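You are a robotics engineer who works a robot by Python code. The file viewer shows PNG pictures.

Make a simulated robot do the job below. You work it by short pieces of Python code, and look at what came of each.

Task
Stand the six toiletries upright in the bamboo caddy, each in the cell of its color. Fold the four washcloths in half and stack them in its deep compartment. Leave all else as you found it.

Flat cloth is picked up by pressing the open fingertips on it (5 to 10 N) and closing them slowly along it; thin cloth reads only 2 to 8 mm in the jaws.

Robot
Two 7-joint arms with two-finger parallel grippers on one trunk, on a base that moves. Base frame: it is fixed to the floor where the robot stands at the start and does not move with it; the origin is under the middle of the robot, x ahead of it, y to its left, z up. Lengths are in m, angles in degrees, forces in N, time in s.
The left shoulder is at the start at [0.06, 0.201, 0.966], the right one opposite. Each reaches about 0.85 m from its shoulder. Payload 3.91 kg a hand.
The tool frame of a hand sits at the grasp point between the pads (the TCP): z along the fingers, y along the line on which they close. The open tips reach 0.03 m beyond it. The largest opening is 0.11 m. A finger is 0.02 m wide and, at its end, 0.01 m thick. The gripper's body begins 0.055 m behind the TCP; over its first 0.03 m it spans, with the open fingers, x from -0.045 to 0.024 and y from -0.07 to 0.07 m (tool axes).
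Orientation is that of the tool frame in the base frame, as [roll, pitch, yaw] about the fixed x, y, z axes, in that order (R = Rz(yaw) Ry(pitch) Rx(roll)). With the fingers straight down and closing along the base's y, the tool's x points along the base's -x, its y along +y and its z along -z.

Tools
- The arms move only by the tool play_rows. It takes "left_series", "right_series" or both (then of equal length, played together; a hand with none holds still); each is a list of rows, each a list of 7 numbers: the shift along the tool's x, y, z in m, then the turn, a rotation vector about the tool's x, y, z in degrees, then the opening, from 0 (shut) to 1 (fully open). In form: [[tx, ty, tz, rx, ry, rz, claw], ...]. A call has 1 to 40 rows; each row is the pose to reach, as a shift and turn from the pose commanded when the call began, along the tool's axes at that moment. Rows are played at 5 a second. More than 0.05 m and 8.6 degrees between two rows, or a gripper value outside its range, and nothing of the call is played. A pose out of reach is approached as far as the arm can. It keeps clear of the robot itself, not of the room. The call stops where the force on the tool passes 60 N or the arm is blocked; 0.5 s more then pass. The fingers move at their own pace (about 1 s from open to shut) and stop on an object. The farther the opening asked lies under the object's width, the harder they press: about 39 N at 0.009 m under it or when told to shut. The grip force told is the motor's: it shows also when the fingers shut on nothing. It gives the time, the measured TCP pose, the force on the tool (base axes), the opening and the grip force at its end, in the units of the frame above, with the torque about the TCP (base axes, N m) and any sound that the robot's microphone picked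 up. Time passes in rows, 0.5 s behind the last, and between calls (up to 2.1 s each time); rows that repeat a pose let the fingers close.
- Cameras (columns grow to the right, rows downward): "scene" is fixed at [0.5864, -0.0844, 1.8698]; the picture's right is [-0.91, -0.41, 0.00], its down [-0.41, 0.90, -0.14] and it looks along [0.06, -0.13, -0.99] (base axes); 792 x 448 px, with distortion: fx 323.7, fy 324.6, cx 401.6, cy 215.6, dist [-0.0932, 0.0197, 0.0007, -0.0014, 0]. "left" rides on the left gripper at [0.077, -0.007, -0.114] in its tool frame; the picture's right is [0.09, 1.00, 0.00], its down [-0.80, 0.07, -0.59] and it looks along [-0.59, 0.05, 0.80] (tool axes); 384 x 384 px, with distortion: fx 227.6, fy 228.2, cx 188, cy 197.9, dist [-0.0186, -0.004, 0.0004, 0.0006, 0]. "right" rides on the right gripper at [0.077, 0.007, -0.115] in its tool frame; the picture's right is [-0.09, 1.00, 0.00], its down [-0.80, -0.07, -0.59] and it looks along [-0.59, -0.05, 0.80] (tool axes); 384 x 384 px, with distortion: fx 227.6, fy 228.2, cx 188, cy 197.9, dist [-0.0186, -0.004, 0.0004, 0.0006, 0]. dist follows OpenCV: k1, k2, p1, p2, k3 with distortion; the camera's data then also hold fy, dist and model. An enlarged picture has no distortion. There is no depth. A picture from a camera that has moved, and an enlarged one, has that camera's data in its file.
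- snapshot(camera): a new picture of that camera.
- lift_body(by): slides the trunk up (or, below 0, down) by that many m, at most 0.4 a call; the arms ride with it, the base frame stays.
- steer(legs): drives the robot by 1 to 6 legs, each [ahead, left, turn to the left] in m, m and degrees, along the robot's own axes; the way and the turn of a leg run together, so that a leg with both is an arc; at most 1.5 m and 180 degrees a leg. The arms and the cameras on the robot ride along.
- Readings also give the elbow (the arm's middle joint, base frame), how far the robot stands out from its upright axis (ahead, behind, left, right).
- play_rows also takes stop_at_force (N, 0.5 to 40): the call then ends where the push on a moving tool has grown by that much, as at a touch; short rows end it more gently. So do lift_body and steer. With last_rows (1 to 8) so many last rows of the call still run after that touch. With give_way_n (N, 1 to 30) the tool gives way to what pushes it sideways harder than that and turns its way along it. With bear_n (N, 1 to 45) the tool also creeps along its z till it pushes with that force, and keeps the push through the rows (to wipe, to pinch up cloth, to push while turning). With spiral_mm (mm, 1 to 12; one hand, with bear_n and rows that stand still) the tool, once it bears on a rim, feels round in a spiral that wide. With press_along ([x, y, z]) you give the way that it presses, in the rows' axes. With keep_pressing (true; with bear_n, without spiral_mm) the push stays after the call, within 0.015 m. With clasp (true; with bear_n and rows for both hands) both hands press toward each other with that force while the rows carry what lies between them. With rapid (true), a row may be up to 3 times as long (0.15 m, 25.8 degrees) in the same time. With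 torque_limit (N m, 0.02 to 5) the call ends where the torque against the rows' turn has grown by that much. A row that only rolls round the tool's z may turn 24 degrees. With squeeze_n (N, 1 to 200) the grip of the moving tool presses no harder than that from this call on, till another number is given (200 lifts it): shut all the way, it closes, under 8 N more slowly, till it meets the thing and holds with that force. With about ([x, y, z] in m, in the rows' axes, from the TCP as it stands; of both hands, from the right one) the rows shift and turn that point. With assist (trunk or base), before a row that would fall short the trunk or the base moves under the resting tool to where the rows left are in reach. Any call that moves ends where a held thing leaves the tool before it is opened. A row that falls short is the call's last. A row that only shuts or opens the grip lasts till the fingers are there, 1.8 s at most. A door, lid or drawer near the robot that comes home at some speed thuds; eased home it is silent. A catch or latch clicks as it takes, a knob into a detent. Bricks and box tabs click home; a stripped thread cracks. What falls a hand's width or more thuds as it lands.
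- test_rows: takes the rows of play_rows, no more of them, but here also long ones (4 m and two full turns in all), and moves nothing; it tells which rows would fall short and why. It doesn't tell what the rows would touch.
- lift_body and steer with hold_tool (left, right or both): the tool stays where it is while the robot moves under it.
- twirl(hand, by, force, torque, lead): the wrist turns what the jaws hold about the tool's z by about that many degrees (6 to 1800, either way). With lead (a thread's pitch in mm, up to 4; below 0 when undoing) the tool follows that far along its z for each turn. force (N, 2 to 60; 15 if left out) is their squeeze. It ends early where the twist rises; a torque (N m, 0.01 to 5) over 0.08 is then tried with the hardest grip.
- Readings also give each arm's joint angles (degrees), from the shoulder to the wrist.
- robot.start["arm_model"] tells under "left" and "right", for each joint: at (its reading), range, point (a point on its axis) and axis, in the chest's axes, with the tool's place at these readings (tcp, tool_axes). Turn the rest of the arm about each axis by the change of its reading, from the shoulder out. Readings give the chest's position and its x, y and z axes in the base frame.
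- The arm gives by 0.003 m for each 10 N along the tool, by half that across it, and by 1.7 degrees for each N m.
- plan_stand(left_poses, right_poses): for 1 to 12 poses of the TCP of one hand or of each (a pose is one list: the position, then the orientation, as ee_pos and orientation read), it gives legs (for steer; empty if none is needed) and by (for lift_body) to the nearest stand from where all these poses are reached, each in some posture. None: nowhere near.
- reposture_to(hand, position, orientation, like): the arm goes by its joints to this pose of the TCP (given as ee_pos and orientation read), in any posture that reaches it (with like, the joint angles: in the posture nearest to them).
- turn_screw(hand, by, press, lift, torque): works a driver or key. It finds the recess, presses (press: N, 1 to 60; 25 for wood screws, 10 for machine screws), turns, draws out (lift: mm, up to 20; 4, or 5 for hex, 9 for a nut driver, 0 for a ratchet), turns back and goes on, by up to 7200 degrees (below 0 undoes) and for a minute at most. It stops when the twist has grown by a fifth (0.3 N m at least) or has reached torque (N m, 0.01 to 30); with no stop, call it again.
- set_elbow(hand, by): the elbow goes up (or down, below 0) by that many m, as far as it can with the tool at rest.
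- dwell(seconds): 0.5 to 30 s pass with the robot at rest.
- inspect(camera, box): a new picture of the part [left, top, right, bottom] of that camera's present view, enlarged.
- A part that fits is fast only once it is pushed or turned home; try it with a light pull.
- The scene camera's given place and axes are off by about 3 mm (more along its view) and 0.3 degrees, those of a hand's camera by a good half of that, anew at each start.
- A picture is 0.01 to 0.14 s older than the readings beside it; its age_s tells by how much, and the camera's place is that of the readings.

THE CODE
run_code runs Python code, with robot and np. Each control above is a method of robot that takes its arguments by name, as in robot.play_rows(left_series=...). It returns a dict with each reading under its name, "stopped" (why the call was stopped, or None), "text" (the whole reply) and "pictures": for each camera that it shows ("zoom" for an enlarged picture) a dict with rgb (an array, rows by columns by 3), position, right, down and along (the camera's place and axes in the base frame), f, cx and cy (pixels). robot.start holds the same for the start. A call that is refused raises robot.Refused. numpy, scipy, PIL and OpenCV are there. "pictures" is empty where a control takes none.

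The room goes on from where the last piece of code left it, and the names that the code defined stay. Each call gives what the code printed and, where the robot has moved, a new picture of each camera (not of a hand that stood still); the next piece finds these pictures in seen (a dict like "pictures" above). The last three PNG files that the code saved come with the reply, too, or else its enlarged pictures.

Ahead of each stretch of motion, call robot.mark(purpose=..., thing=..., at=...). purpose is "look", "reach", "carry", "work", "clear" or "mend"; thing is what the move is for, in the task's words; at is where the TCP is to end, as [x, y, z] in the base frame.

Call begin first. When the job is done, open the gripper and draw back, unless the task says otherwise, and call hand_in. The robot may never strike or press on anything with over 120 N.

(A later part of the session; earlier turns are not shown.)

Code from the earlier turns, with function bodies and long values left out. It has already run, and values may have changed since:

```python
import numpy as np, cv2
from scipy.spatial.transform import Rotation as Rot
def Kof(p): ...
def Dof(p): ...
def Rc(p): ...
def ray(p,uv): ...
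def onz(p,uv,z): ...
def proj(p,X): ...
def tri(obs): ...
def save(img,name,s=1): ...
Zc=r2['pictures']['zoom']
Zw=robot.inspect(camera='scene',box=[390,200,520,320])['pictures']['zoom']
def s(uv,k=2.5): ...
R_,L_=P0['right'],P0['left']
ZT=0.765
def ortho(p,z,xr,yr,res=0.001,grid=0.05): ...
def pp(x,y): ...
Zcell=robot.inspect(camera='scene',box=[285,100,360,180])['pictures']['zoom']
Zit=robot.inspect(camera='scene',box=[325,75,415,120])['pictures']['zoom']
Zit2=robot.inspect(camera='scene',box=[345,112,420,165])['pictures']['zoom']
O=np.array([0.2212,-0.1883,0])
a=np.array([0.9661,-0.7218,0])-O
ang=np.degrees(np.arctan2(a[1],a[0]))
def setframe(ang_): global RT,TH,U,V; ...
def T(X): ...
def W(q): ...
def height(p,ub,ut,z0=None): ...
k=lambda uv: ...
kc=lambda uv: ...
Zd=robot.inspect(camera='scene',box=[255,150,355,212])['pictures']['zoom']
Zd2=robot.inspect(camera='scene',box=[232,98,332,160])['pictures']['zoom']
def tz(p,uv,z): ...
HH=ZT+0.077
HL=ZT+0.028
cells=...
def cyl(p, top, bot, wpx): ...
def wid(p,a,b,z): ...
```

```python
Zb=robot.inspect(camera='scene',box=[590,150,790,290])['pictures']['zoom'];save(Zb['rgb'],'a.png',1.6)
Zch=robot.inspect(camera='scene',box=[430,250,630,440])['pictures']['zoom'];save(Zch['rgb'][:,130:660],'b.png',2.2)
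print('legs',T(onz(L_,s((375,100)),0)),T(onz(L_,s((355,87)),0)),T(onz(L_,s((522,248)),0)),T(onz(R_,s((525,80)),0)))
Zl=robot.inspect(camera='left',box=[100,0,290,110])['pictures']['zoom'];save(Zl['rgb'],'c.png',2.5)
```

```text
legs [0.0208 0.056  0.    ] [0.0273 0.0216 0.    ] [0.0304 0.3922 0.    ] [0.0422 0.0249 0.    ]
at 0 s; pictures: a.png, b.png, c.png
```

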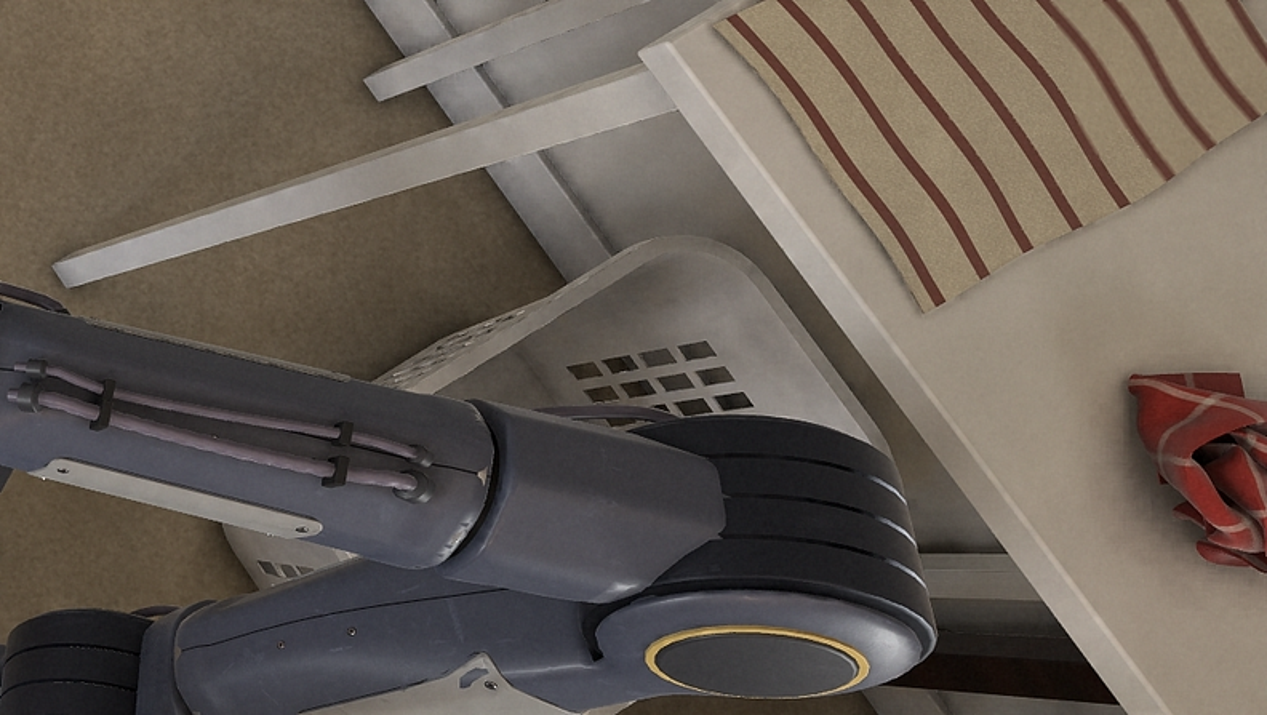

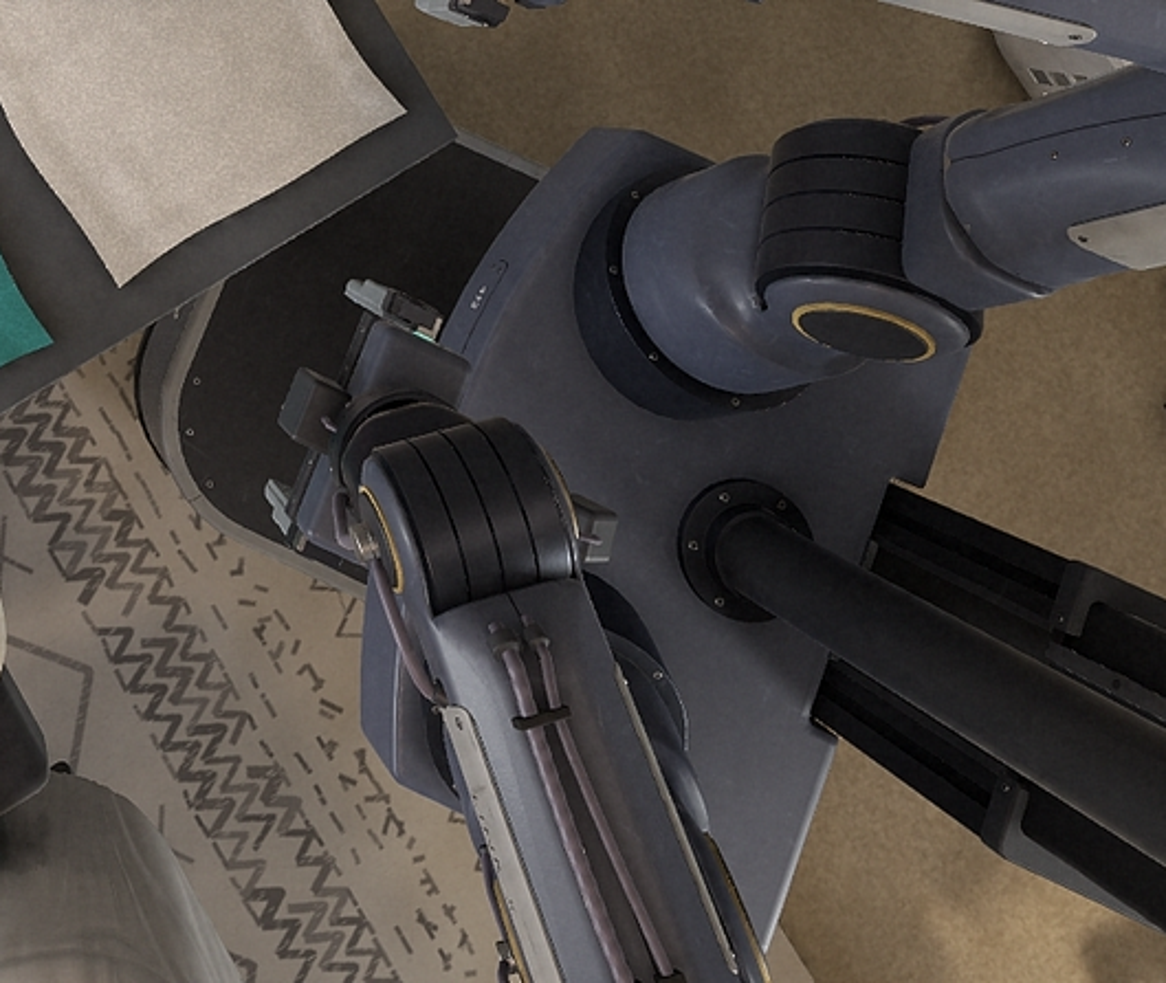

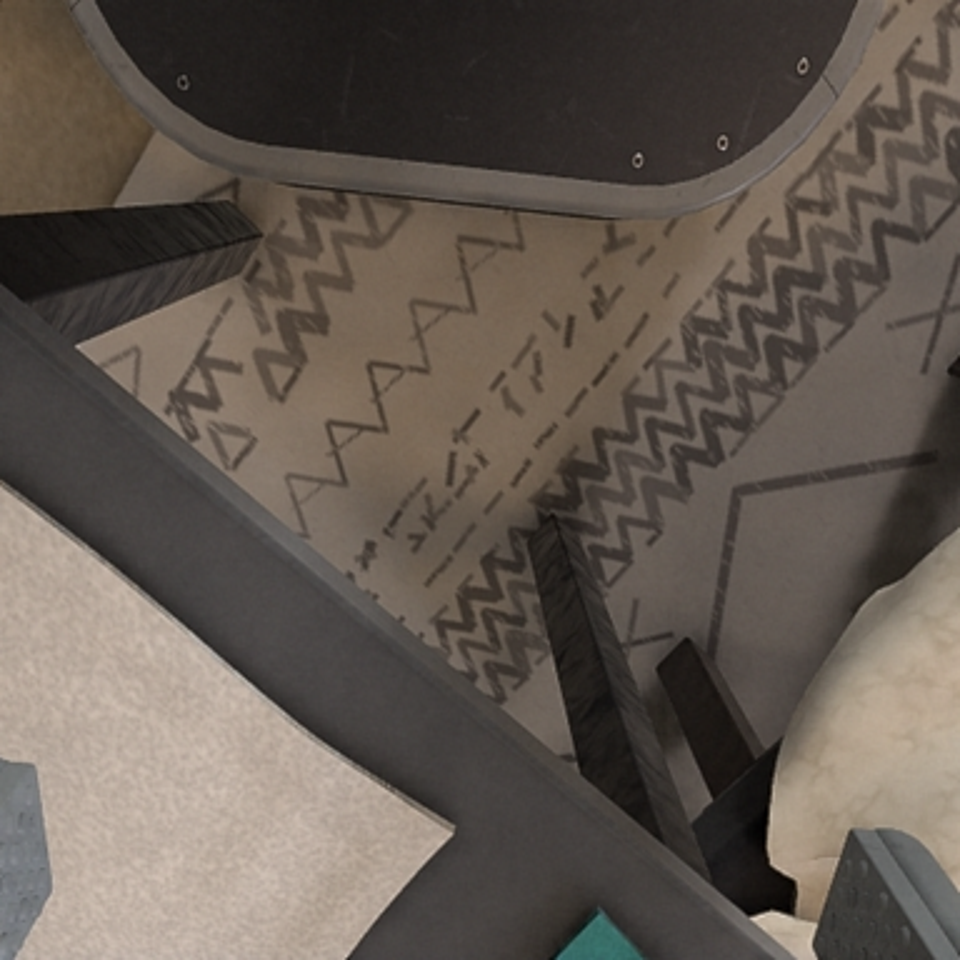

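```python
kb=lambda uv:(s(uv,2.2)[0]+130,s(uv,2.2)[1])
for a_,b_ in [((197,381),(638,160)),((190,432),(723,143)),((209,484),(803,66))]:
    print(tri([(Zch,kb(a_)),(Zl,s(b_))]))
zb=tri([(Zch,kb((190,432))),(Zl,s((723,143)))])[0][2]
print('base',[onz(Zl,s(u),zb-0.01)[:2].round(3).tolist() for u in [(72,5),(130,100),(220,168),(400,200),(640,220),(760,185),(840,100),(882,5)]])
print('base',[onz(Zch,kb(u),zb-0.01)[:2].round(3).tolist() for u in [(460,130),(545,168),(160,330),(160,450),(220,530),(360,598)]])
for z in (0.72,0.78): print('chest',z,[onz(Zch,kb(u),z)[:2].round(3).tolist() for u in [(715,162),(640,130),(595,127),(520,205),(440,330),(368,570),(361,725),(395,780),(460,810),(970,350),(925,485),(835,740),(768,945)]])
print('basket',[T(onz(Zb,k(u),z)).round(3).tolist() for u,z in [((222,525),0),((255,590),0),((222,525),.3),((370,380),.3),((690,237),.3)]])
print('desk',T(onz(Zb,k((55,267)),0)),T(onz(Zb,k((640,50)),.8)),T(onz(Zb,k((640,50)),.75)))
AM=robot.start['arm_model']
def fk(side,q):
    m=AM[side];R=np.eye(3);t=np.zeros(3);pts=[]
    for i in range(7):
        a=np.array(m['axis'][i]);a/=np.linalg.norm(a);p=np.array(m['point'][i]);pts.append(R@p+t)
        Ri=Rot.from_rotvec(a*np.radians(q[i]-m['at'][i])).as_matrix()
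        t=R@(p-Ri@p)+t;R=R@Ri
    return R@np.array(m['tcp'])+t,R@np.array(m['tool_axes']).T,pts
for sd in('left','right'):
    p,R,pts=fk(sd,AM[sd]['at']);print(np.linalg.norm(pts[3]-pts[1]),np.linalg.norm(pts[5]-pts[3]),np.linalg.norm(p-pts[5]))
    q=list(AM[sd]['at']);q[3]=2;p,R,pts=fk(sd,q);print(np.linalg.norm(pts[5]-pts[1]))
```

```text
(array([0.2061, 0.1064, 0.2582]), [0.0033, 0.0033])
(array([0.1943, 0.1542, 0.2643]), [0.0033, 0.0033])
(array([0.156 , 0.1929, 0.2602]), [0.0031, 0.0031])
base [[0.166, -0.222], [0.205, -0.192], [0.232, -0.141], [0.238, -0.031], [0.235, 0.117], [0.211, 0.187], [0.167, 0.223], [0.124, 0.234]]
base [[0.053, -0.241], [-0.042, -0.242], [0.26, 0.073], [0.214, 0.181], [0.128, 0.227], [-0.024, 0.229]]
chest 0.72 [[0.026, -0.252], [0.084, -0.251], [0.116, -0.239], [0.146, -0.164], [0.167, -0.056], [0.154, 0.119], [0.12, 0.217], [0.084, 0.241], [0.036, 0.24], [-0.19, -0.202], [-0.191, -0.099], [-0.189, 0.089], [-0.19, 0.233]]
chest 0.78 [[0.055, -0.243], [0.111, -0.242], [0.14, -0.231], [0.169, -0.159], [0.189, -0.058], [0.176, 0.108], [0.144, 0.201], [0.111, 0.224], [0.064, 0.223], [-0.149, -0.196], [-0.15, -0.098], [-0.148, 0.08], [-0.15, 0.217]]
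basket [[-0.388, -0.837, 0.0], [-0.474, -0.825, 0.0], [-0.288, -0.655, 0.3], [-0.242, -0.882, 0.3], [-0.29, -1.276, 0.3]]
desk [-0.0114 -0.8447  0.    ] [ 0.01   -0.8322  0.8   ] [-0.0006 -0.885   0.75  ]
0.33793598506226 0.31200533649282347 0.2050639900128738
0.6498433743933463
0.33798039883993275 0.31199373391143614 0.20496367970935728
0.6498758198140623
at 0 s; pictures: none, as the robot has not moved
```

```python
from matplotlib.path import Path as MP
```

```text
Traceback (most recent call last):
  File "code12", line 2, in <module>
    from matplotlib.path import Path as MP
ModuleNotFoundError: No module named 'matplotlib'
at 0 s; pictures: none, as the robot has not moved
```

```python
def rr(xf,xb,hw,r,n=8):
    pts=[]
    for cx,cy,a0 in [(xf-r,hw-r,0),(xb+r,hw-r,90),(xb+r,-hw+r,180),(xf-r,-hw+r,270)]:
        for a in np.radians(np.linspace(a0,a0+90,n)): pts.append((cx+r*np.cos(a),cy+r*np.sin(a)))
    return np.array(pts)
def dens(P,n=6): 
    Q=np.roll(P,-1,0);return np.concatenate([P+(Q-P)*t for t in np.linspace(0,1,n,endpoint=False)])
BASE=dens(rr(.255,-.29,.245,.11));CHEST=dens(np.array([(.19,0),(.176,.12),(.14,.235),(.1,.25),(-.19,.25),(-.19,-.25),(.1,-.25),(.14,-.235),(.176,-.12)]))
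def dbox(P,b): 
    dx=np.maximum(np.maximum(b[0]-P[:,0],P[:,0]-b[1]),0);dy=np.maximum(np.maximum(b[2]-P[:,1],P[:,1]-b[3]),0);return np.hypot(dx,dy).min()
def clear(q):
    c,s_=np.cos(q[2]),np.sin(q[2]);M=np.array([[c,s_],[-s_,c]]);B=BASE@M+q[:2];C=CHEST@M+q[:2]
    return (dbox(C,(0,.916,0,.59)),min(dbox(B,(.02,.06,.02,.06)),dbox(B,(.856,.896,.02,.06))),min(dbox(B,(-1,.02,-1.3,-.80)),dbox(C,(-1,.02,-1.3,-.82)),dbox(B,(.3,1.1,-1.3,-.98))))
def sim(q,legs,arc=True,n=30):
    q=np.array(q,float);out=[q.copy()]
    for a,l,t in legs:
        t=np.radians(t);h0=q[2]
        for i in range(n):
            h=q[2]+t/n/2 if arc else h0
            q=q+np.array([(a*np.cos(h)-l*np.sin(h))/n,(a*np.sin(h)+l*np.cos(h))/n,t/n]);out.append(q.copy())
    return np.array(out)
def leg_to(q,g):
    t=g[2]-q[2];d=np.array(g[:2])-q[:2];h=q[2]+t/2;k_=1 if abs(t)<1e-6 else (t/2)/np.sin(t/2)
    return [float(k_*(d[0]*np.cos(h)+d[1]*np.sin(h))),float(k_*(-d[0]*np.sin(h)+d[1]*np.cos(h))),float(np.degrees(t))]
def baseq(r):
    x,y,h=r['robot x, y, heading'];return np.r_[T([x,y,0])[:2],np.radians(h-TH)]
q0=baseq(robot.start);print(q0)
for g1,g2 in [((-.30,-.20,45),(0.0,-.37,90)),((-.29,-.19,40),(0.02,-.38,90)),((-.31,-.17,36),(0.0,-.38,90))]:
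    gs=[np.r_[g[:2],np.radians(g[2])] for g in (g1,g2,(0.58,-.28,90))]
    legs=[leg_to(a,b) for a,b in zip([q0]+gs[:-1],gs)]
    for arc in (True,False):
        S=sim(q0,legs,arc);C=np.array([clear(q) for q in S]);print(np.round(legs,3).tolist(),arc,C[0],C.min(0),S[-1])
for g1 in [(-.1,-.38,90),(0,-.38,90),(-.2,-.33,70)]:
    gs=[np.r_[g[:2],np.radians(g[2])] for g in (g1,(0.58,-.28,90))]
    legs=[leg_to(a,b) for a,b in zip([q0]+gs[:-1],gs)]
    for arc in (True,False):
        S=sim(q0,legs,arc);C=np.array([clear(q) for q in S]);print(np.round(legs,3).tolist(),arc,C[0],C.min(0),S[-1])
```

```text
[-0.2904  0.0221  0.6268]
[[-0.152, -0.163, 9.09], [-0.043, -0.351, 45.0], [0.09, -0.58, 0.0]] True [0.0651 0.0061 0.4974] [0.0651 0.0061 0.1361] [ 0.58   -0.28    1.5708]
[[-0.152, -0.163, 9.09], [-0.043, -0.351, 45.0], [0.09, -0.58, 0.0]] False [0.0651 0.0061 0.4974] [0.0651 0.0061 0.0322] [ 0.4801 -0.3878  1.5708]
[[-0.13, -0.168, 4.09], [-0.043, -0.373, 50.0], [0.1, -0.56, 0.0]] True [0.0651 0.0061 0.4974] [0.0651 0.0061 0.1258] [ 0.58   -0.28    1.5708]
[[-0.13, -0.168, 4.09], [-0.043, -0.373, 50.0], [0.1, -0.56, 0.0]] False [0.0651 0.0061 0.4974] [0.0651 0.0061 0.007 ] [ 0.4696 -0.403   1.5708]
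[[-0.129, -0.144, 0.09], [-0.048, -0.386, 54.0], [0.1, -0.58, 0.0]] True [0.0651 0.0061 0.4974] [0.0651 0.0061 0.125 ] [ 0.58   -0.28    1.5708]
[[-0.129, -0.144, 0.09], [-0.048, -0.386, 54.0], [0.1, -0.58, 0.0]] False [0.0651 0.0061 0.4974] [0.0651 0.0061 0.    ] [ 0.4576 -0.4103  1.5708]
[[-0.282, -0.366, 54.09], [0.1, -0.68, 0.0]] True [0.0651 0.0061 0.4974] [0.0651 0.0061 0.13  ] [ 0.58   -0.28    1.5708]
[[-0.282, -0.366, 54.09], [0.1, -0.68, 0.0]] False [0.0651 0.0061 0.4974] [0.0651 0.0061 0.0704] [ 0.3758 -0.3396  1.5708]
[[-0.235, -0.458, 54.09], [0.1, -0.58, 0.0]] True [0.0651 0.0061 0.4974] [0.064  0.0055 0.13  ] [ 0.58   -0.28    1.5708]
[[-0.235, -0.458, 54.09], [0.1, -0.58, 0.0]] False [0.0651 0.0061 0.4974] [0.0643 0.0059 0.0232] [ 0.3683 -0.3868  1.5708]
[[-0.23, -0.289, 34.09], [0.186, -0.763, 20.0]] True [0.0651 0.0061 0.4974] [0.0651 0.0061 0.1384] [ 0.58   -0.28    1.5708]
[[-0.23, -0.289, 34.09], [0.186, -0.763, 20.0]] False [0.0651 0.0061 0.4974] [0.0651 0.0061 0.1102] [ 0.4733 -0.4331  1.5708]
at 0 s; pictures: none, as the robot has not moved
```

```python
def mark(p,t,q): robot.mark(purpose=p,thing=t,at=[float(x) for x in W(q)])
mark('reach','toiletries',(0.865,0.06,1.013))
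r=robot.steer(legs=[[-0.282,-0.366,54.09],[0.1,-0.68,0.0]])
print(r['text']);print(baseq(r),T(r['left_ee_pos']),T(r['right_ee_pos']))
last=r
```

```text
time: 6.6
left_ee_pos: [0.7216, -0.468, 0.9918]
left_orientation: [179.9, 0.1, -123.5]
left_wrist_force: [0.1, 0.0, 0.1]
left_torque: [0.01, 0.02, 0.0]
left_width: 0.11
left_gripper_force: 0.1
left_joint angles: [-46.2, 17.9, 1.3, 105.7, -14.7, 72.0, 54.0]
left_elbow: [0.424, -0.482, 1.294]
right_ee_pos: [0.9792, -0.6018, 1.0113]
right_orientation: [179.8, 0.0, -123.6]
right_wrist_force: [0.1, -0.1, 0.3]
right_torque: [0.02, 0.01, 0.0]
right_width: 0.11
right_gripper_force: 0.1
right_joint angles: [0.5, -4.4, 1.5, 107.7, -20.3, 77.8, 5.5]
right_elbow: [0.835, -0.872, 1.283]
trunk travel left (down, up): [-0.41, 0.18]
robot x, y, heading: [0.5526, -0.7229, 56.5]
stands out: [0.38, 0.29, 0.31, 0.38]
chest position: [0.5533, -0.7249, 0.9657]
chest axes: [[0.5522, 0.8337, -0.001], [-0.8337, 0.5522, 0.0007], [0.0012, 0.0005, 1.0]]
[ 0.5807 -0.2417  1.6076] [0.5697 0.064  0.9918] [0.857  0.1052 1.0113]
at 7 s; pictures: scene, right, left
```

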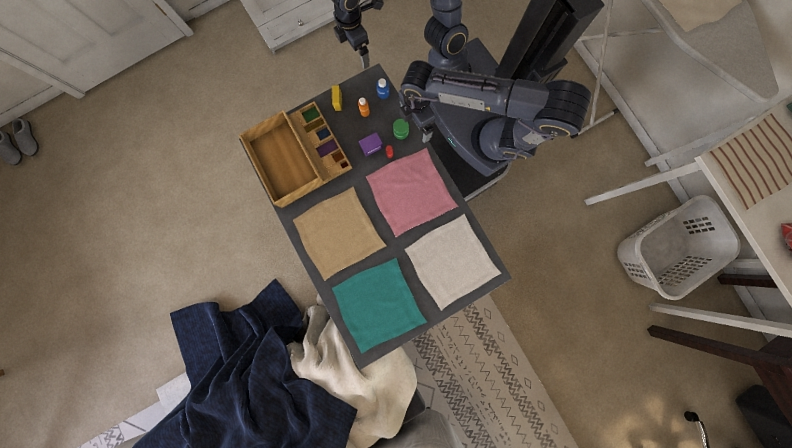

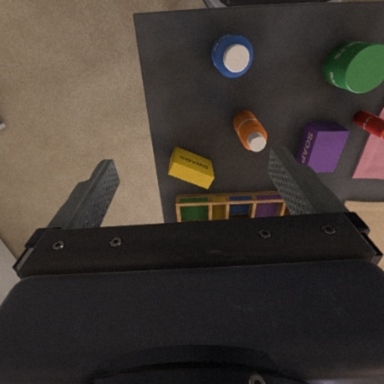

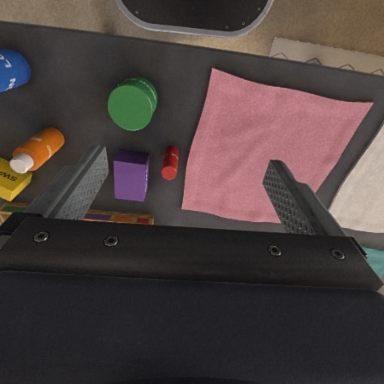

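```python
S1=dict(seen);r1=r
ZR1=robot.inspect(camera='right',box=[160,105,290,235])['pictures']['zoom'];print(ZR1['rgb'].shape);save(ZR1['rgb'],'a.png',2.5)
ZR2=robot.inspect(camera='right',box=[200,10,384,194])['pictures']['zoom'];save(ZR2['rgb'],'b.png',2.5)
ZL1=robot.inspect(camera='left',box=[70,60,240,230])['pictures']['zoom'];save(ZL1['rgb'],'c.png',2.5)
```

```text
(384, 384, 3)
at 7 s; pictures: a.png, b.png, c.png
```

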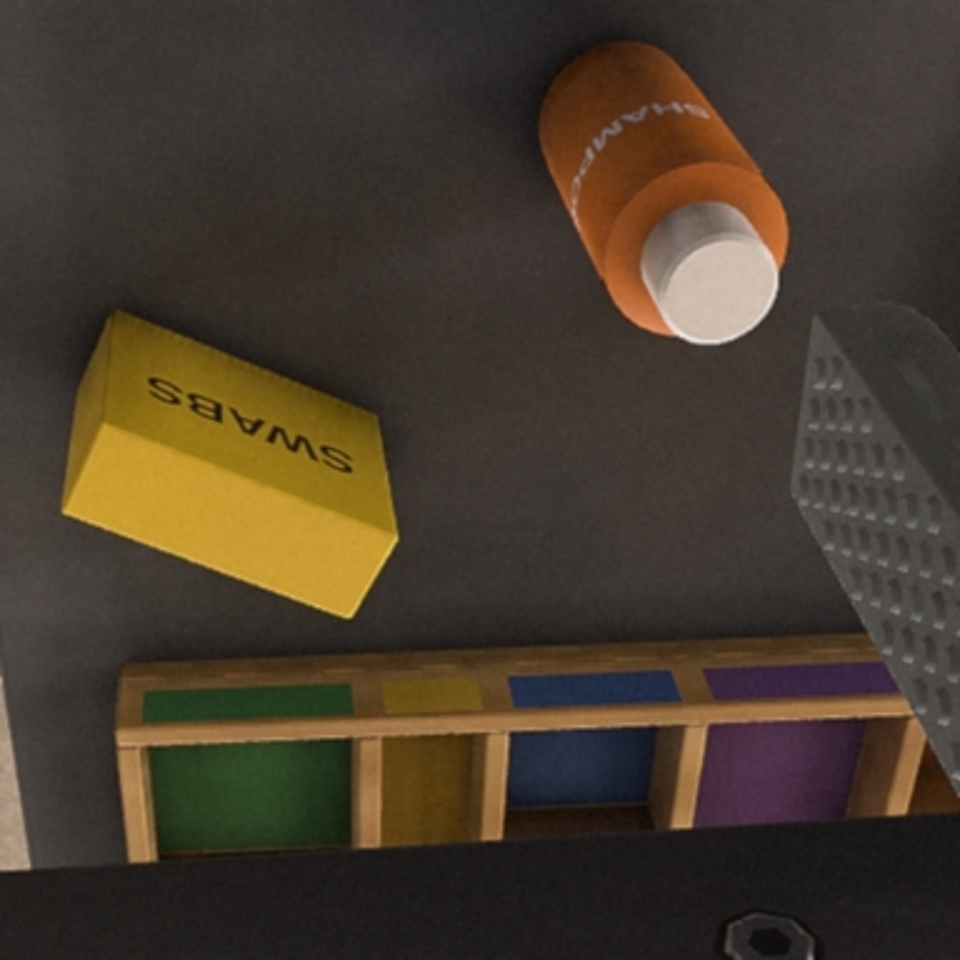

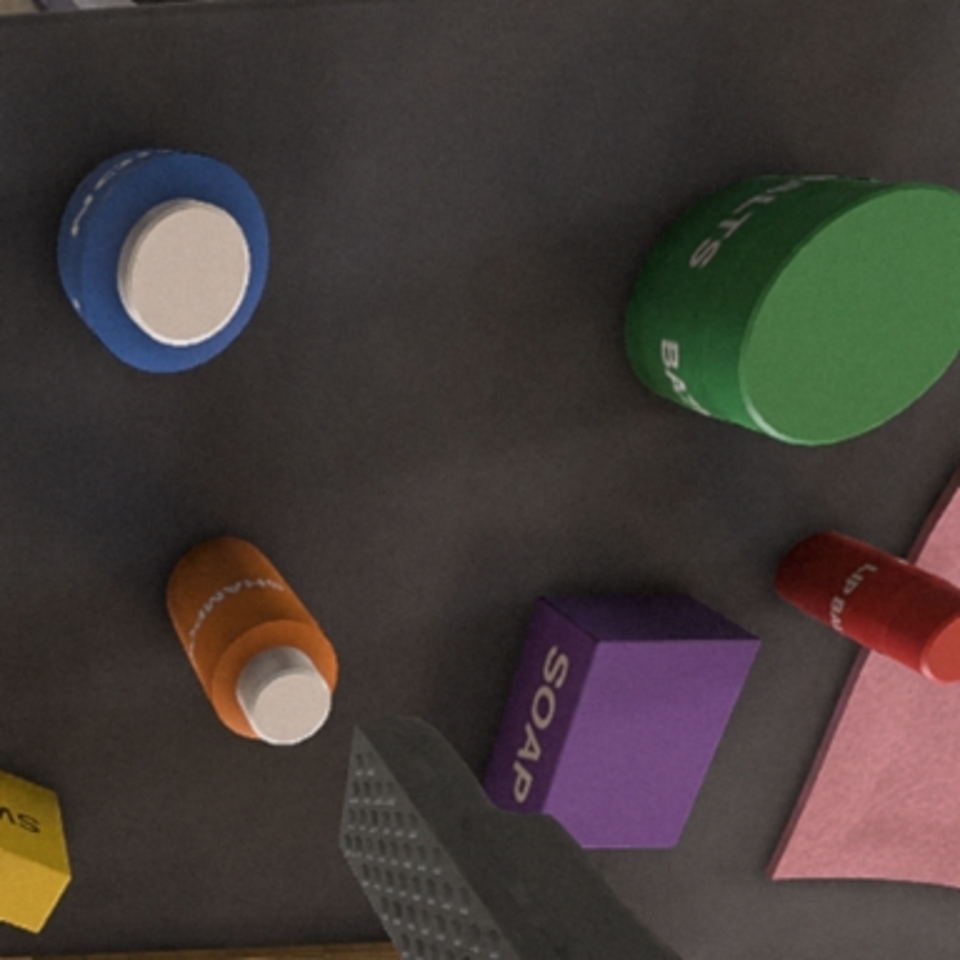

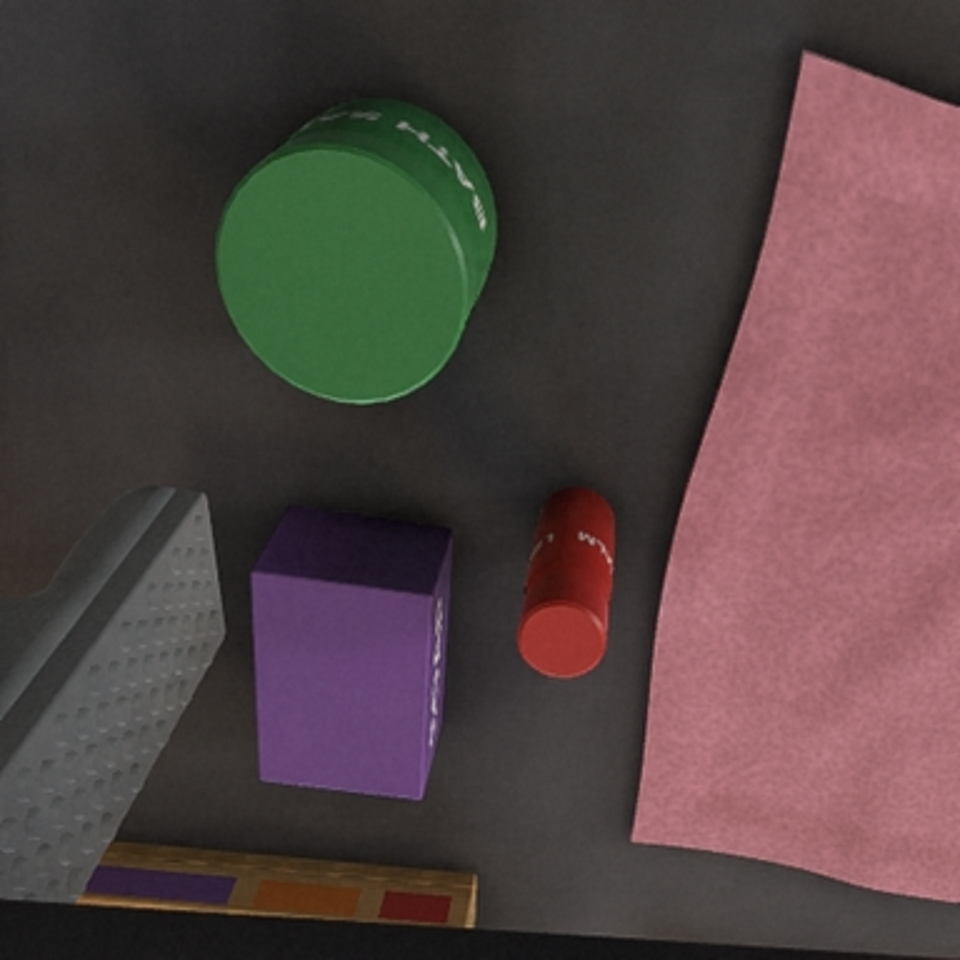

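```python
from scipy.optimize import least_squares
def Rof(r,sd): return Rot.from_euler('xyz',r[sd+'_orientation'],degrees=True).as_matrix()
def Pof(r,sd): return np.array(r[sd+'_ee_pos'],float)
def intool(p,uv,r,sd,z=0.03):
    o,d=ray(p,uv);R=Rof(r,sd);o=(o-Pof(r,sd))@R;d=d@R;return o+d*(z-o[2])/d[2]
print(intool(ZR1,s((818,315)),r1,'right'),intool(ZR1,s((792,490)),r1,'right'),intool(R_,s((281,399)),robot.start,'right'),intool(R_,s((298,450)),robot.start,'right'))
print(intool(ZL1,s((206,494)),r1,'left'),intool(ZL1,s((225,635)),r1,'left'),intool(L_,s((674,401)),robot.start,'left'),intool(L_,s((657,452)),robot.start,'left'))
OBS=[]
def ob(p,cam,d,f=s,sig=0.6):
    for n,uv in d.items(): OBS.append((p,cam,n,np.array(f(uv),float),sig))
idn=lambda u:u
ob(Zw,'scene',dict(w1=(565,270),w2=(342,407),w3=(427,51),p1=(404,24)),idn,1.0)
ob(R_,'right',dict(w1=(661,71),w2=(945,309),w3=(445,421),p1=(429,457)),s,.6)
ob(L_,'left',dict(w1=(114,123),w2=(476,401)),s,.6)
ob(Zit,'scene',dict(yA=(101,188),yB=(194,183),yC=(203,441),yD=(110,443),yCb=(245,545),yDb=(157,549),bl=(806,135),og=(528,399)),k,.8)
ob(ZR1,'right',dict(yA=(63,512),yB=(104,421),yC=(398,538),yD=(351,618),yCb=(376,414),yBb=(116,310),og=(720,292)),s,.6)
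ob(Zit2,'scene',dict(sA=(317,397),sB=(553,277),sC=(636,428),sD=(399,547),sCb=(643,485),sDb=(418,598),gr=(883,189),rd=(723,491),p2=(1222,483)),k,.8)
ob(ZR2,'right',dict(sB=(597,640),sC=(760,639),sD=(677,847),sBb=(541,597),sCb=(689,596),bl=(190,271),p3=(772,879)),s,.7)
ob(ZL1,'left',dict(sA=(260,780),sB=(252,572),sC=(435,595),sD=(422,799),sCb=(452,529),sBb=(291,507),gr=(342,276),rd=(562,642),p2=(804,50),p3=(633,840),c1b=(477,875)),s,.7)
ob(Zc,'scene',dict(p3=(625,321)),idn,1.0)
ob(Zd,'scene',dict(c1b=(1184,220)),k,1.)
ob(Zcell,'scene',dict(c2=(331,22),g_nr=(322,47),g_nl=(414,205),y_nr=(422,221),y_nl=(465,294),b_nr=(473,311),b_nl=(548,438),s_nr=(556,453),s_nl=(641,601)),kc,1.0)
ob(ZR1,'right',dict(c2=(116,730),g_nr=(145,747),g_nl=(356,739),y_nr=(383,738),y_nl=(488,733),b_nr=(511,732),b_nl=(686,726),s_nr=(710,725),s_nl=(910,717)),s,.8)
VERT=[('yC','yCb'),('yD','yDb'),('yB','yBb'),('sC','sCb'),('sD','sDb'),('sB','sBb')]
LEV={'table':['yCb','yDb','yBb','sCb','sDb','sBb','c1b'],'ytop':['yA','yB','yC','yD'],'stop':['sA','sB','sC','sD'],'rim':['c2','g_nr','g_nl','y_nr','y_nl','b_nr','b_nl','s_nr','s_nl']}
CAL={c:np.zeros(6) for c in('scene','left','right')}
def cor(p,cam,x=None):
    x=CAL[cam] if x is None else x
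    R=Rc(p);U_,_,Vt=np.linalg.svd(R);R=U_@Vt;q={k_:v for k_,v in p.items()}
    q['position']=np.array(p['position'])+R.T@x[:3];R2=Rot.from_rotvec(x[3:]).as_matrix()@R
    q['right'],q['down'],q['along']=R2;return q
FIX={}
def bundle(verbose=True):
    global PT,LV
    names=sorted({o[2] for o in OBS}-set(FIX));X0=[]
    for n in names:
        oo=[(cor(o[0],o[1]),o[3]) for o in OBS if o[2]==n]
        X0.append(tri(oo)[0] if len(oo)>1 else onz(oo[0][0],oo[0][1],ZT))
    cams=list(CAL);lv=list(LEV);idx={n:i for i,n in enumerate(names)}
    groups={}
    for o in OBS: groups.setdefault(id(o[0]),[]).append(o)
    def res(x,detail=False):
        X=x[18+len(lv):].reshape(-1,3);out=[];det=[]
        for i,c in enumerate(cams):
            sg=np.array([.003,.003,.005]+[np.radians(.3)]*3) if c=='scene' else np.array([.0017,.0017,.0025]+[np.radians(.17)]*3)
            out+=list(x[6*i:6*i+6]/sg)
        for g in groups.values():
            i=cams.index(g[0][1]);uv=proj(cor(g[0][0],g[0][1],x[6*i:6*i+6]),[FIX[o[2]] if o[2] in FIX else X[idx[o[2]]] for o in g])
            for o,u in zip(g,uv): e=(u-o[3])/o[4];out+=list(e);det.append((o[1],o[2],e.round(1).tolist()))
        for a,b in VERT: out+=list((X[idx[a]]-X[idx[b]])[:2]/.0003)
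        for j,l in enumerate(lv): out+=[(X[idx[n],2]-x[18+j])/.0003 for n in LEV[l]]
        return det if detail else np.array(out)
    x0=np.r_[np.concatenate([CAL[c] for c in cams]),[np.mean([X0[idx[n]][2] for n in LEV[l]]) for l in lv],np.ravel(X0)]
    sol=least_squares(res,x0,loss='soft_l1',x_scale=1e-3);x=sol.x
    for i,c in enumerate(cams): CAL[c]=x[6*i:6*i+6]
    PT={n:x[18+len(lv):].reshape(-1,3)[i] for n,i in idx.items()};LV=dict(zip(lv,x[18:18+len(lv)]))
    if verbose:
        print('cost',sol.cost,len(sol.fun));print({c:(v[:3].round(4).tolist(),np.degrees(v[3:]).round(2).tolist()) for c,v in CAL.items()});print(LV)
        print('big',[d for d in res(x,True) if np.abs(d[2]).max()>2])
bundle()
for n,X in PT.items(): print(n,T(X))
```

```text
[0.008  0.0565 0.03  ] [-0.0106  0.0563  0.03  ] [ 0.0079 -0.0532  0.03  ] [-0.009  -0.0529  0.03  ]
[ 0.0089 -0.055   0.03  ] [-0.0105 -0.055   0.03  ] [0.0104 0.0571 0.03  ] [-0.0064  0.0571  0.03  ]
cost 20.891105356866426 198
{'scene': ([-0.0029, 0.0012, -0.0025], [0.14, 0.13, 0.1]), 'left': ([-0.0001, -0.0005, 0.0026], [-0.01, -0.0, -0.14]), 'right': ([0.0001, 0.0002, -0.0026], [-0.03, 0.02, 0.23])}
{'table': np.float64(0.759256022616231), 'ytop': np.float64(0.8163816031542172), 'stop': np.float64(0.8000978613980881), 'rim': np.float64(0.7882184667438589)}
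big []
b_nl [0.7434 0.2962 0.7882]
b_nr [0.7886 0.2963 0.7882]
bl [0.802  0.0528 0.843 ]
c1b [0.6079 0.2905 0.7593]
c2 [0.8903 0.2904 0.7882]
g_nl [0.8279 0.2963 0.7882]
g_nr [0.8837 0.2964 0.7883]
gr [0.6375 0.0724 0.8168]
og [0.7705 0.1483 0.8537]
p1 [0.3013 0.0373 0.7666]
p2 [0.5403 0.0236 0.7628]
p3 [0.5545 0.2647 0.7634]
rd [0.5835 0.1504 0.8291]
sA [0.6687 0.2252 0.8001]
sB [0.6664 0.1558 0.8   ]
sBb [0.6663 0.1559 0.7593]
sC [0.6193 0.1574 0.8   ]
sCb [0.6192 0.1577 0.7593]
sD [0.6219 0.2264 0.8003]
sDb [0.6219 0.2263 0.7593]
s_nl [0.6861 0.2963 0.7882]
s_nr [0.7376 0.2962 0.7883]
w1 [0.031  0.0281 0.764 ]
w2 [0.0294 0.2696 0.7662]
w3 [0.2682 0.0323 0.7671]
yA [0.8939 0.2085 0.8164]
yB [0.8833 0.1874 0.8164]
yBb [0.8832 0.1875 0.7593]
yC [0.8215 0.2186 0.8163]
yCb [0.8215 0.2185 0.7591]
yD [0.8321 0.2392 0.8165]
yDb [0.8321 0.2392 0.7593]
y_nl [0.7945 0.2961 0.7882]
y_nr [0.8214 0.2964 0.7882]
at 7 s; pictures: none, as the robot has not moved
```

```python
F={}
for n,c,b in [('r1','right',[75,140,139,204]),('r2','right',[250,130,314,194]),('l1','left',[62,130,126,194]),('l2','left',[245,140,309,204])]:
    F[n]=robot.inspect(camera=c,box=b)['pictures']['zoom']
im=np.vstack([np.hstack([F['r1']['rgb'],F['r2']['rgb']]),np.hstack([F['l1']['rgb'],F['l2']['rgb']])]).copy()
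for n,sd,sg,off in [('r1','right',-1,(0,0)),('r2','right',1,(384,0)),('l1','left',-1,(0,384)),('l2','left',1,(384,384))]:
    for x in(-.009,.009):
        uv=proj(F[n],Pof(r1,sd)+Rof(r1,sd)@np.array([x,sg*.055,.03]))[0]+off;cv2.circle(im,(int(round(uv[0])),int(round(uv[1]))),2,(255,0,0),-1)
save(np.clip(im*1.3,0,255),'a.png',1.5)
Zch2=robot.inspect(camera='scene',box=[400,60,580,220])['pictures']['zoom'];save(np.clip(Zch2['rgb'][:,130:660]*1.4,0,255),'b.png',2.2)
```

```text
at 7 s; pictures: a.png, b.png
```

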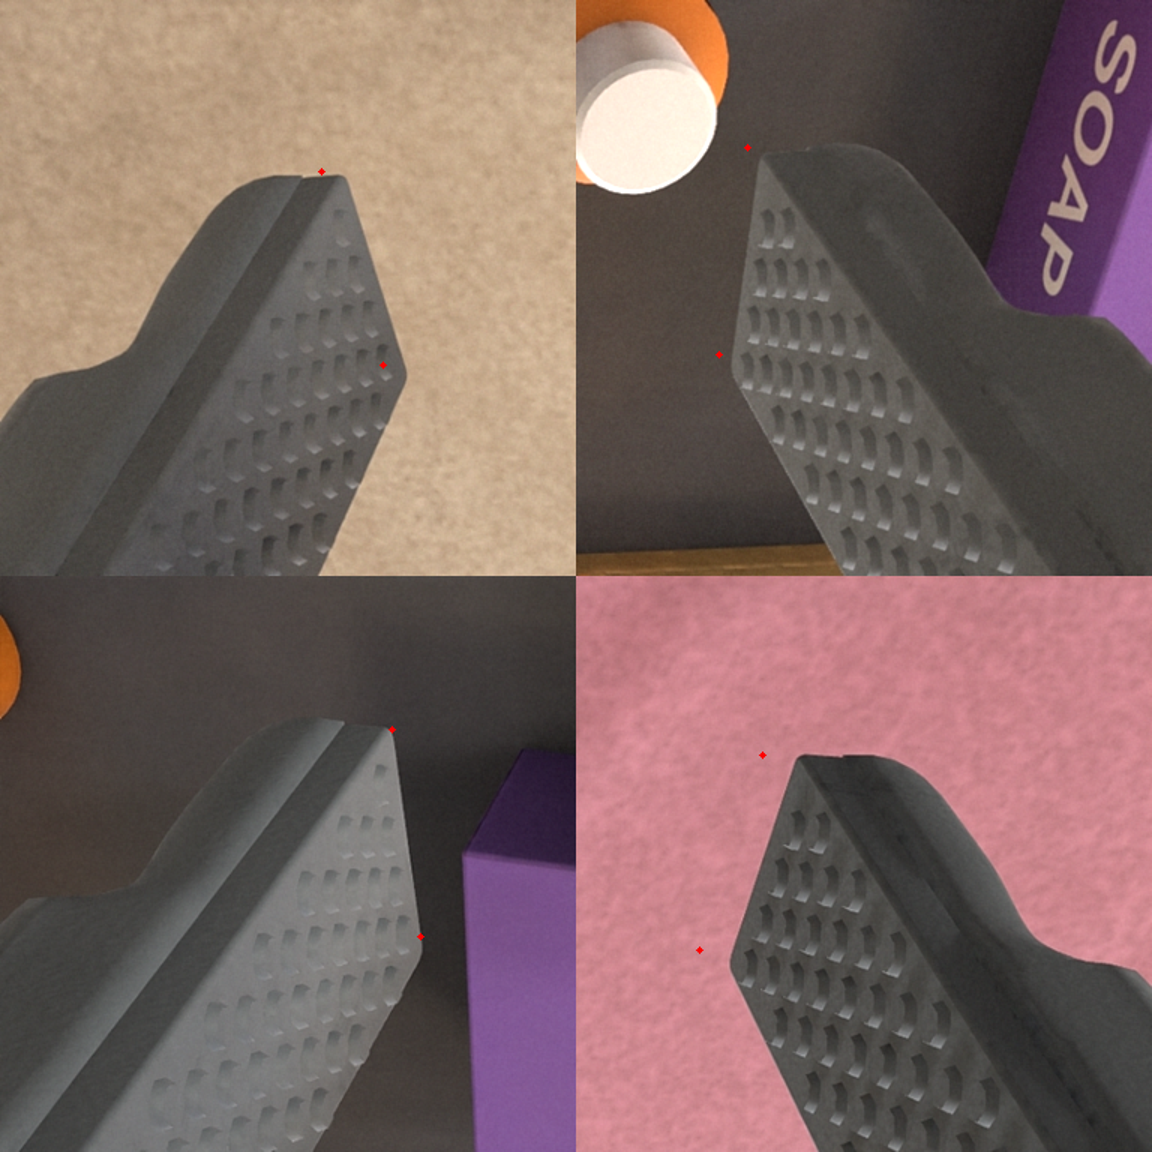

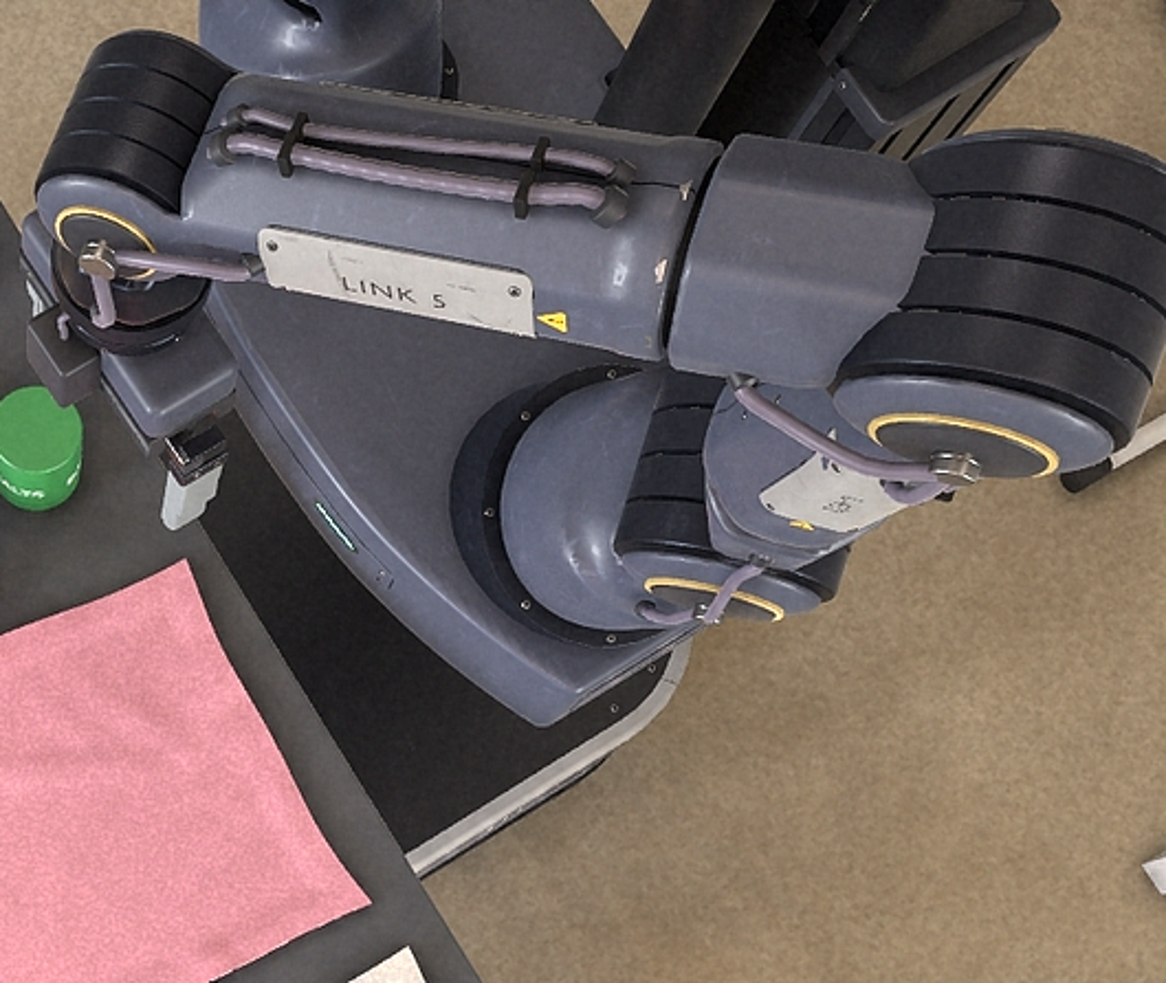

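```python
for n,sd,sg,off,uvs in [('r1','right',-1,(0,0),[(345,175),(407,377)]),('r2','right',1,(576,0),[(762,152),(731,370)]),('l1','left',-1,(0,576),[(391,728),(423,955)]),('l2','left',1,(576,576),[(801,754),(729,965)])]:
    for x,uv in zip((.0095,-.0095),uvs):
        nm='f%s%d'%(n,x>0);FIX[nm]=Pof(r1,sd)+Rof(r1,sd)@np.array([x,sg*.055,.03])
        OBS.append((F[n],sd,nm,np.array(s(np.array(uv)-off,1.5)),2.5))
bundle()
def report():
    global ITEM,CELL,ZT,ZRIM
    ZT=LV['table'];ZRIM=LV['rim'];ITEM={};CELL={}
    for n,kk in dict(blue='bl',orange='og',green='gr',red='rd').items(): ITEM[n]=T(PT[kk])
    for n,c in dict(yellow='y',purple='s').items():
        q=np.array([T(PT[c+x]) for x in 'ABCD']);ITEM[n]=q.mean(0)
        e=(q[0]-q[3]+q[1]-q[2])/2;f=(q[0]-q[1]+q[3]-q[2])/2;print(n,np.linalg.norm(e),np.degrees(np.arctan2(e[1],e[0])),np.linalg.norm(f),np.degrees(np.arctan2(f[1],f[0])))
    for n,c in cells.items():
        q=np.array([T(onz(cor(Zcell,'scene'),kc(u),ZRIM)) for u in c]);CELL[n]=q.mean(0);print(n,'item',ITEM[n],'cell',CELL[n],((q[0]+q[1]-q[2]-q[3])/2)[0].round(4),((q[0]+q[3]-q[2]-q[1])/2)[1].round(4))
report()
print([T(PT[n]) for n in ('c1b','c2','g_nr','s_nl')])
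from scipy.interpolate import PchipInterpolator
from scipy.spatial.transform import Slerp
from scipy.ndimage import gaussian_filter1d
def RD(yaw=0,tu=0,tv=0):
    # fingers down; yaw 0: closing along u, camera on the robot's side. tu/tv: turn about u / v (deg)
    R0=np.array([[0,-1,0],[-1,0,0],[0,0,-1.]]).T
    return RT@Rot.from_euler('y',tv,degrees=True).as_matrix()@Rot.from_euler('x',tu,degrees=True).as_matrix()@Rot.from_euler('z',yaw,degrees=True).as_matrix()@R0
CLAW={'left':1.0,'right':1.0}
def plan(keys,step=0.04,astep=7.0,rnd=0.02,n=None,st=None):
    """keys: {side:[(table pos,R,claw),...]} same count; returns rows per side on a rounded, eased path"""
    st=st or last;sides=list(keys);K={}
    for sd in sides: K[sd]=[(Pof(st,sd),Rof(st,sd),CLAW[sd])]+[(W(p),R,c) for p,R,c in keys[sd]]
    m=len(K[sides[0]]);L=[0]
    for i in range(1,m):
        L.append(L[-1]+max(1e-3,max(max(np.linalg.norm(K[sd][i][0]-K[sd][i-1][0])/step,np.degrees(Rot.from_matrix(K[sd][i][1].T@K[sd][i-1][1]).magnitude())/astep) for sd in sides)))
    L=np.array(L);tot=L[-1];N=n or max(2,int(np.ceil(tot+min(2.0,1+tot/2))))
    ramp=min(2.0,N/2);tt=np.linspace(0,N,2001);vel=np.clip(np.minimum(tt,N-tt)/ramp,0,1);sp=np.r_[0,np.cumsum((vel[1:]+vel[:-1])/2)];sp*=tot/sp[-1]
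    sr=np.interp(np.arange(1,N+1),tt,sp);g=np.linspace(0,tot,801);out={}
    for sd in sides:
        p0,R0,_=K[sd][0];rv=Slerp(L,Rot.from_matrix([R0.T@k_[1] for k_ in K[sd]]))(g).as_rotvec()
        Y=np.c_[np.array([np.interp(g,L,[((k_[0]-p0)@R0)[j] for k_ in K[sd]]) for j in range(3)]).T,np.degrees(rv),np.interp(g,L,[k_[2] for k_ in K[sd]])]
        if rnd and m>2:
            sg=min(rnd/step,tot/9)/(tot/800);pad=800;Z=np.r_[2*Y[0]-Y[:0:-1],Y,2*Y[-1]-Y[-2::-1]];Y=gaussian_filter1d(Z,sg,axis=0)[pad:pad+801]
        rows=np.array([np.interp(sr,g,Y[:,j]) for j in range(7)]).T;rows[:,6]=np.clip(rows[:,6],0,1)
        out[sd+'_series']=rows.round(5).tolist()
    return out
def brief(r):
    print('t',r['time'],'stopped',r['stopped'],'base',(baseq(r)*[1,1,180/np.pi]).round(3))
    for sd in('left','right'):
        if sd+'_ee_pos' in r:
            e=Rot.from_matrix(RT.T@Rof(r,sd)@RD().T@RT).as_euler('zxy',degrees=True)
            print(sd,T(Pof(r,sd)),'yaw,tu,tv',e.round(1),'F',(np.array(r[sd+'_wrist_force'])@RT).round(1),'w',r[sd+'_width'],'g',r[sd+'_gripper_force'],r.get(sd+'_joint angles'))
    known=('time','left_','right_','trunk','robot x','stands','chest')
    ex=[l for l in r['text'].split('\n') if not l.startswith(known)]
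    if ex: print(ex)
def play(rows,**kw):
    global last
    r=robot.play_rows(**rows,**kw);last=r
    for sd in CLAW:
        if sd+'_series' in rows: CLAW[sd]=rows[sd+'_series'][-1][6]
    brief(r);return r
def go(keys,step=0.04,astep=7.0,rnd=0.02,n=None,hold=0,**kw):
    rows=plan(keys,step,astep,rnd,n)
    for v in rows.values(): v+= [v[-1]]*hold
    return play(rows,**kw)
def test(keys,**kw): print(robot.test_rows(**plan(keys,**kw))['text'])
brief(last)
```

```text
cost 22.934452312449963 214
{'scene': ([-0.0034, 0.0003, -0.0014], [0.14, 0.13, 0.14]), 'left': ([-0.0016, -0.001, 0.0038], [-0.06, -0.02, -0.18]), 'right': ([-0.0014, -0.0004, -0.0014], [-0.05, 0.01, 0.22])}
{'table': np.float64(0.757794641681934), 'ytop': np.float64(0.8148617652752231), 'stop': np.float64(0.7987759094425294), 'rim': np.float64(0.7866667725762625)}
big []
yellow 0.06917549043462205 -26.54224494971858 0.023423648267857963 62.9642855989424
purple 0.04698392918215199 -1.7149591321383173 0.06919282781517776 88.00427262794425
green item [0.6387 0.0725 0.8158] cell [0.8571 0.3247 0.7867] 0.056 0.0562
yellow item [0.8591 0.2136 0.8149] cell [0.8094 0.3323 0.7867] 0.0268 0.0716
blue item [0.8034 0.0529 0.8417] cell [0.7675 0.3188 0.7867] 0.0447 0.0445
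purple item [0.6453 0.1913 0.7988] cell [0.7134 0.3324 0.7867] 0.0519 0.0721
orange item [0.7719 0.1484 0.8523] cell [0.6638 0.314  0.7867] 0.0355 0.0351
red item [0.5847 0.1504 0.828 ] cell [0.6272 0.3089 0.7867] 0.0239 0.0244
[array([0.6091, 0.2906, 0.7578]), array([0.8917, 0.2906, 0.7866]), array([0.8851, 0.2966, 0.7867]), array([0.6874, 0.2965, 0.7866])]
t 6.6 stopped None base [ 0.581 -0.242 92.11 ]
left [0.5697 0.064  0.9918] yaw,tu,tv [2.1 0.1 0.1] F [0.1 0.1 0.1] w 0.11 g 0.1 [-46.2, 17.9, 1.3, 105.7, -14.7, 72.0, 54.0]
right [0.857  0.1052 1.0113] yaw,tu,tv [ 2.  -0.   0.2] F [ 0.1 -0.   0.3] w 0.11 g 0.1 [0.5, -4.4, 1.5, 107.7, -20.3, 77.8, 5.5]
at 7 s; pictures: none, as the robot has not moved
```

```python
y=ITEM['yellow']
keys={'right':[((y[0],y[1]-0.01,0.92),RD(55),0.55),((y[0],y[1],0.868),RD(63.2),0.5)],
      'left':[((0.38,0.12,0.975),RD(-75),0.6),((0.34,0.13,0.97),RD(-90),0.5)]}
tr=robot.test_rows(**plan(keys));print(tr['text'])
```

```text
every row is in reach
at 7 s; pictures: scene
```

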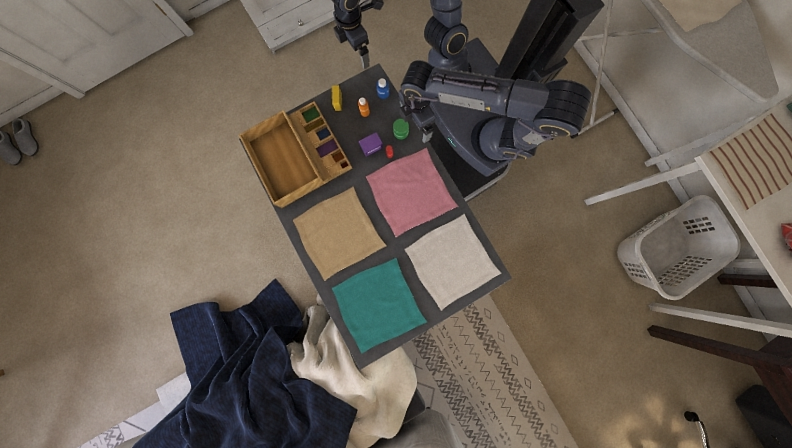

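```python
ZCL={n:robot.inspect(camera='scene',box=b)['pictures']['zoom'] for n,b in dict(pink=[360,142,465,242],white=[398,208,508,316],tan=[286,182,392,286],teal=[325,252,433,360]).items()}
mark('reach','yellow swab box',(y[0],y[1],0.821))
go(keys)
ZY=robot.inspect(camera='right',box=[110,90,260,240])['pictures']['zoom'];save(ZY['rgb'],'a.png',2.5)
```

```text
t 10.8 stopped None base [ 0.581 -0.242 92.11 ]
left [0.3392 0.1285 0.9709] yaw,tu,tv [-89.8  -0.1  -0.2] F [ 0.1 -0.2  0.2] w 0.0559 g 0.0 [-12.7, 6.5, -5.0, 107.7, -20.4, 69.8, -76.4]
right [0.8587 0.2131 0.8696] yaw,tu,tv [63.  -0.   0.1] F [-0.1  0.1  0.2] w 0.0559 g 0.0 [8.5, 22.9, 1.5, 101.7, -25.0, 55.5, -53.7]
["left joints allow a turn about the tool's z of: [90.0, -250.0]", "right joints allow a turn about the tool's z of: [300.0, -130.0]"]
at 11 s; pictures: scene, right, left, a.png
```

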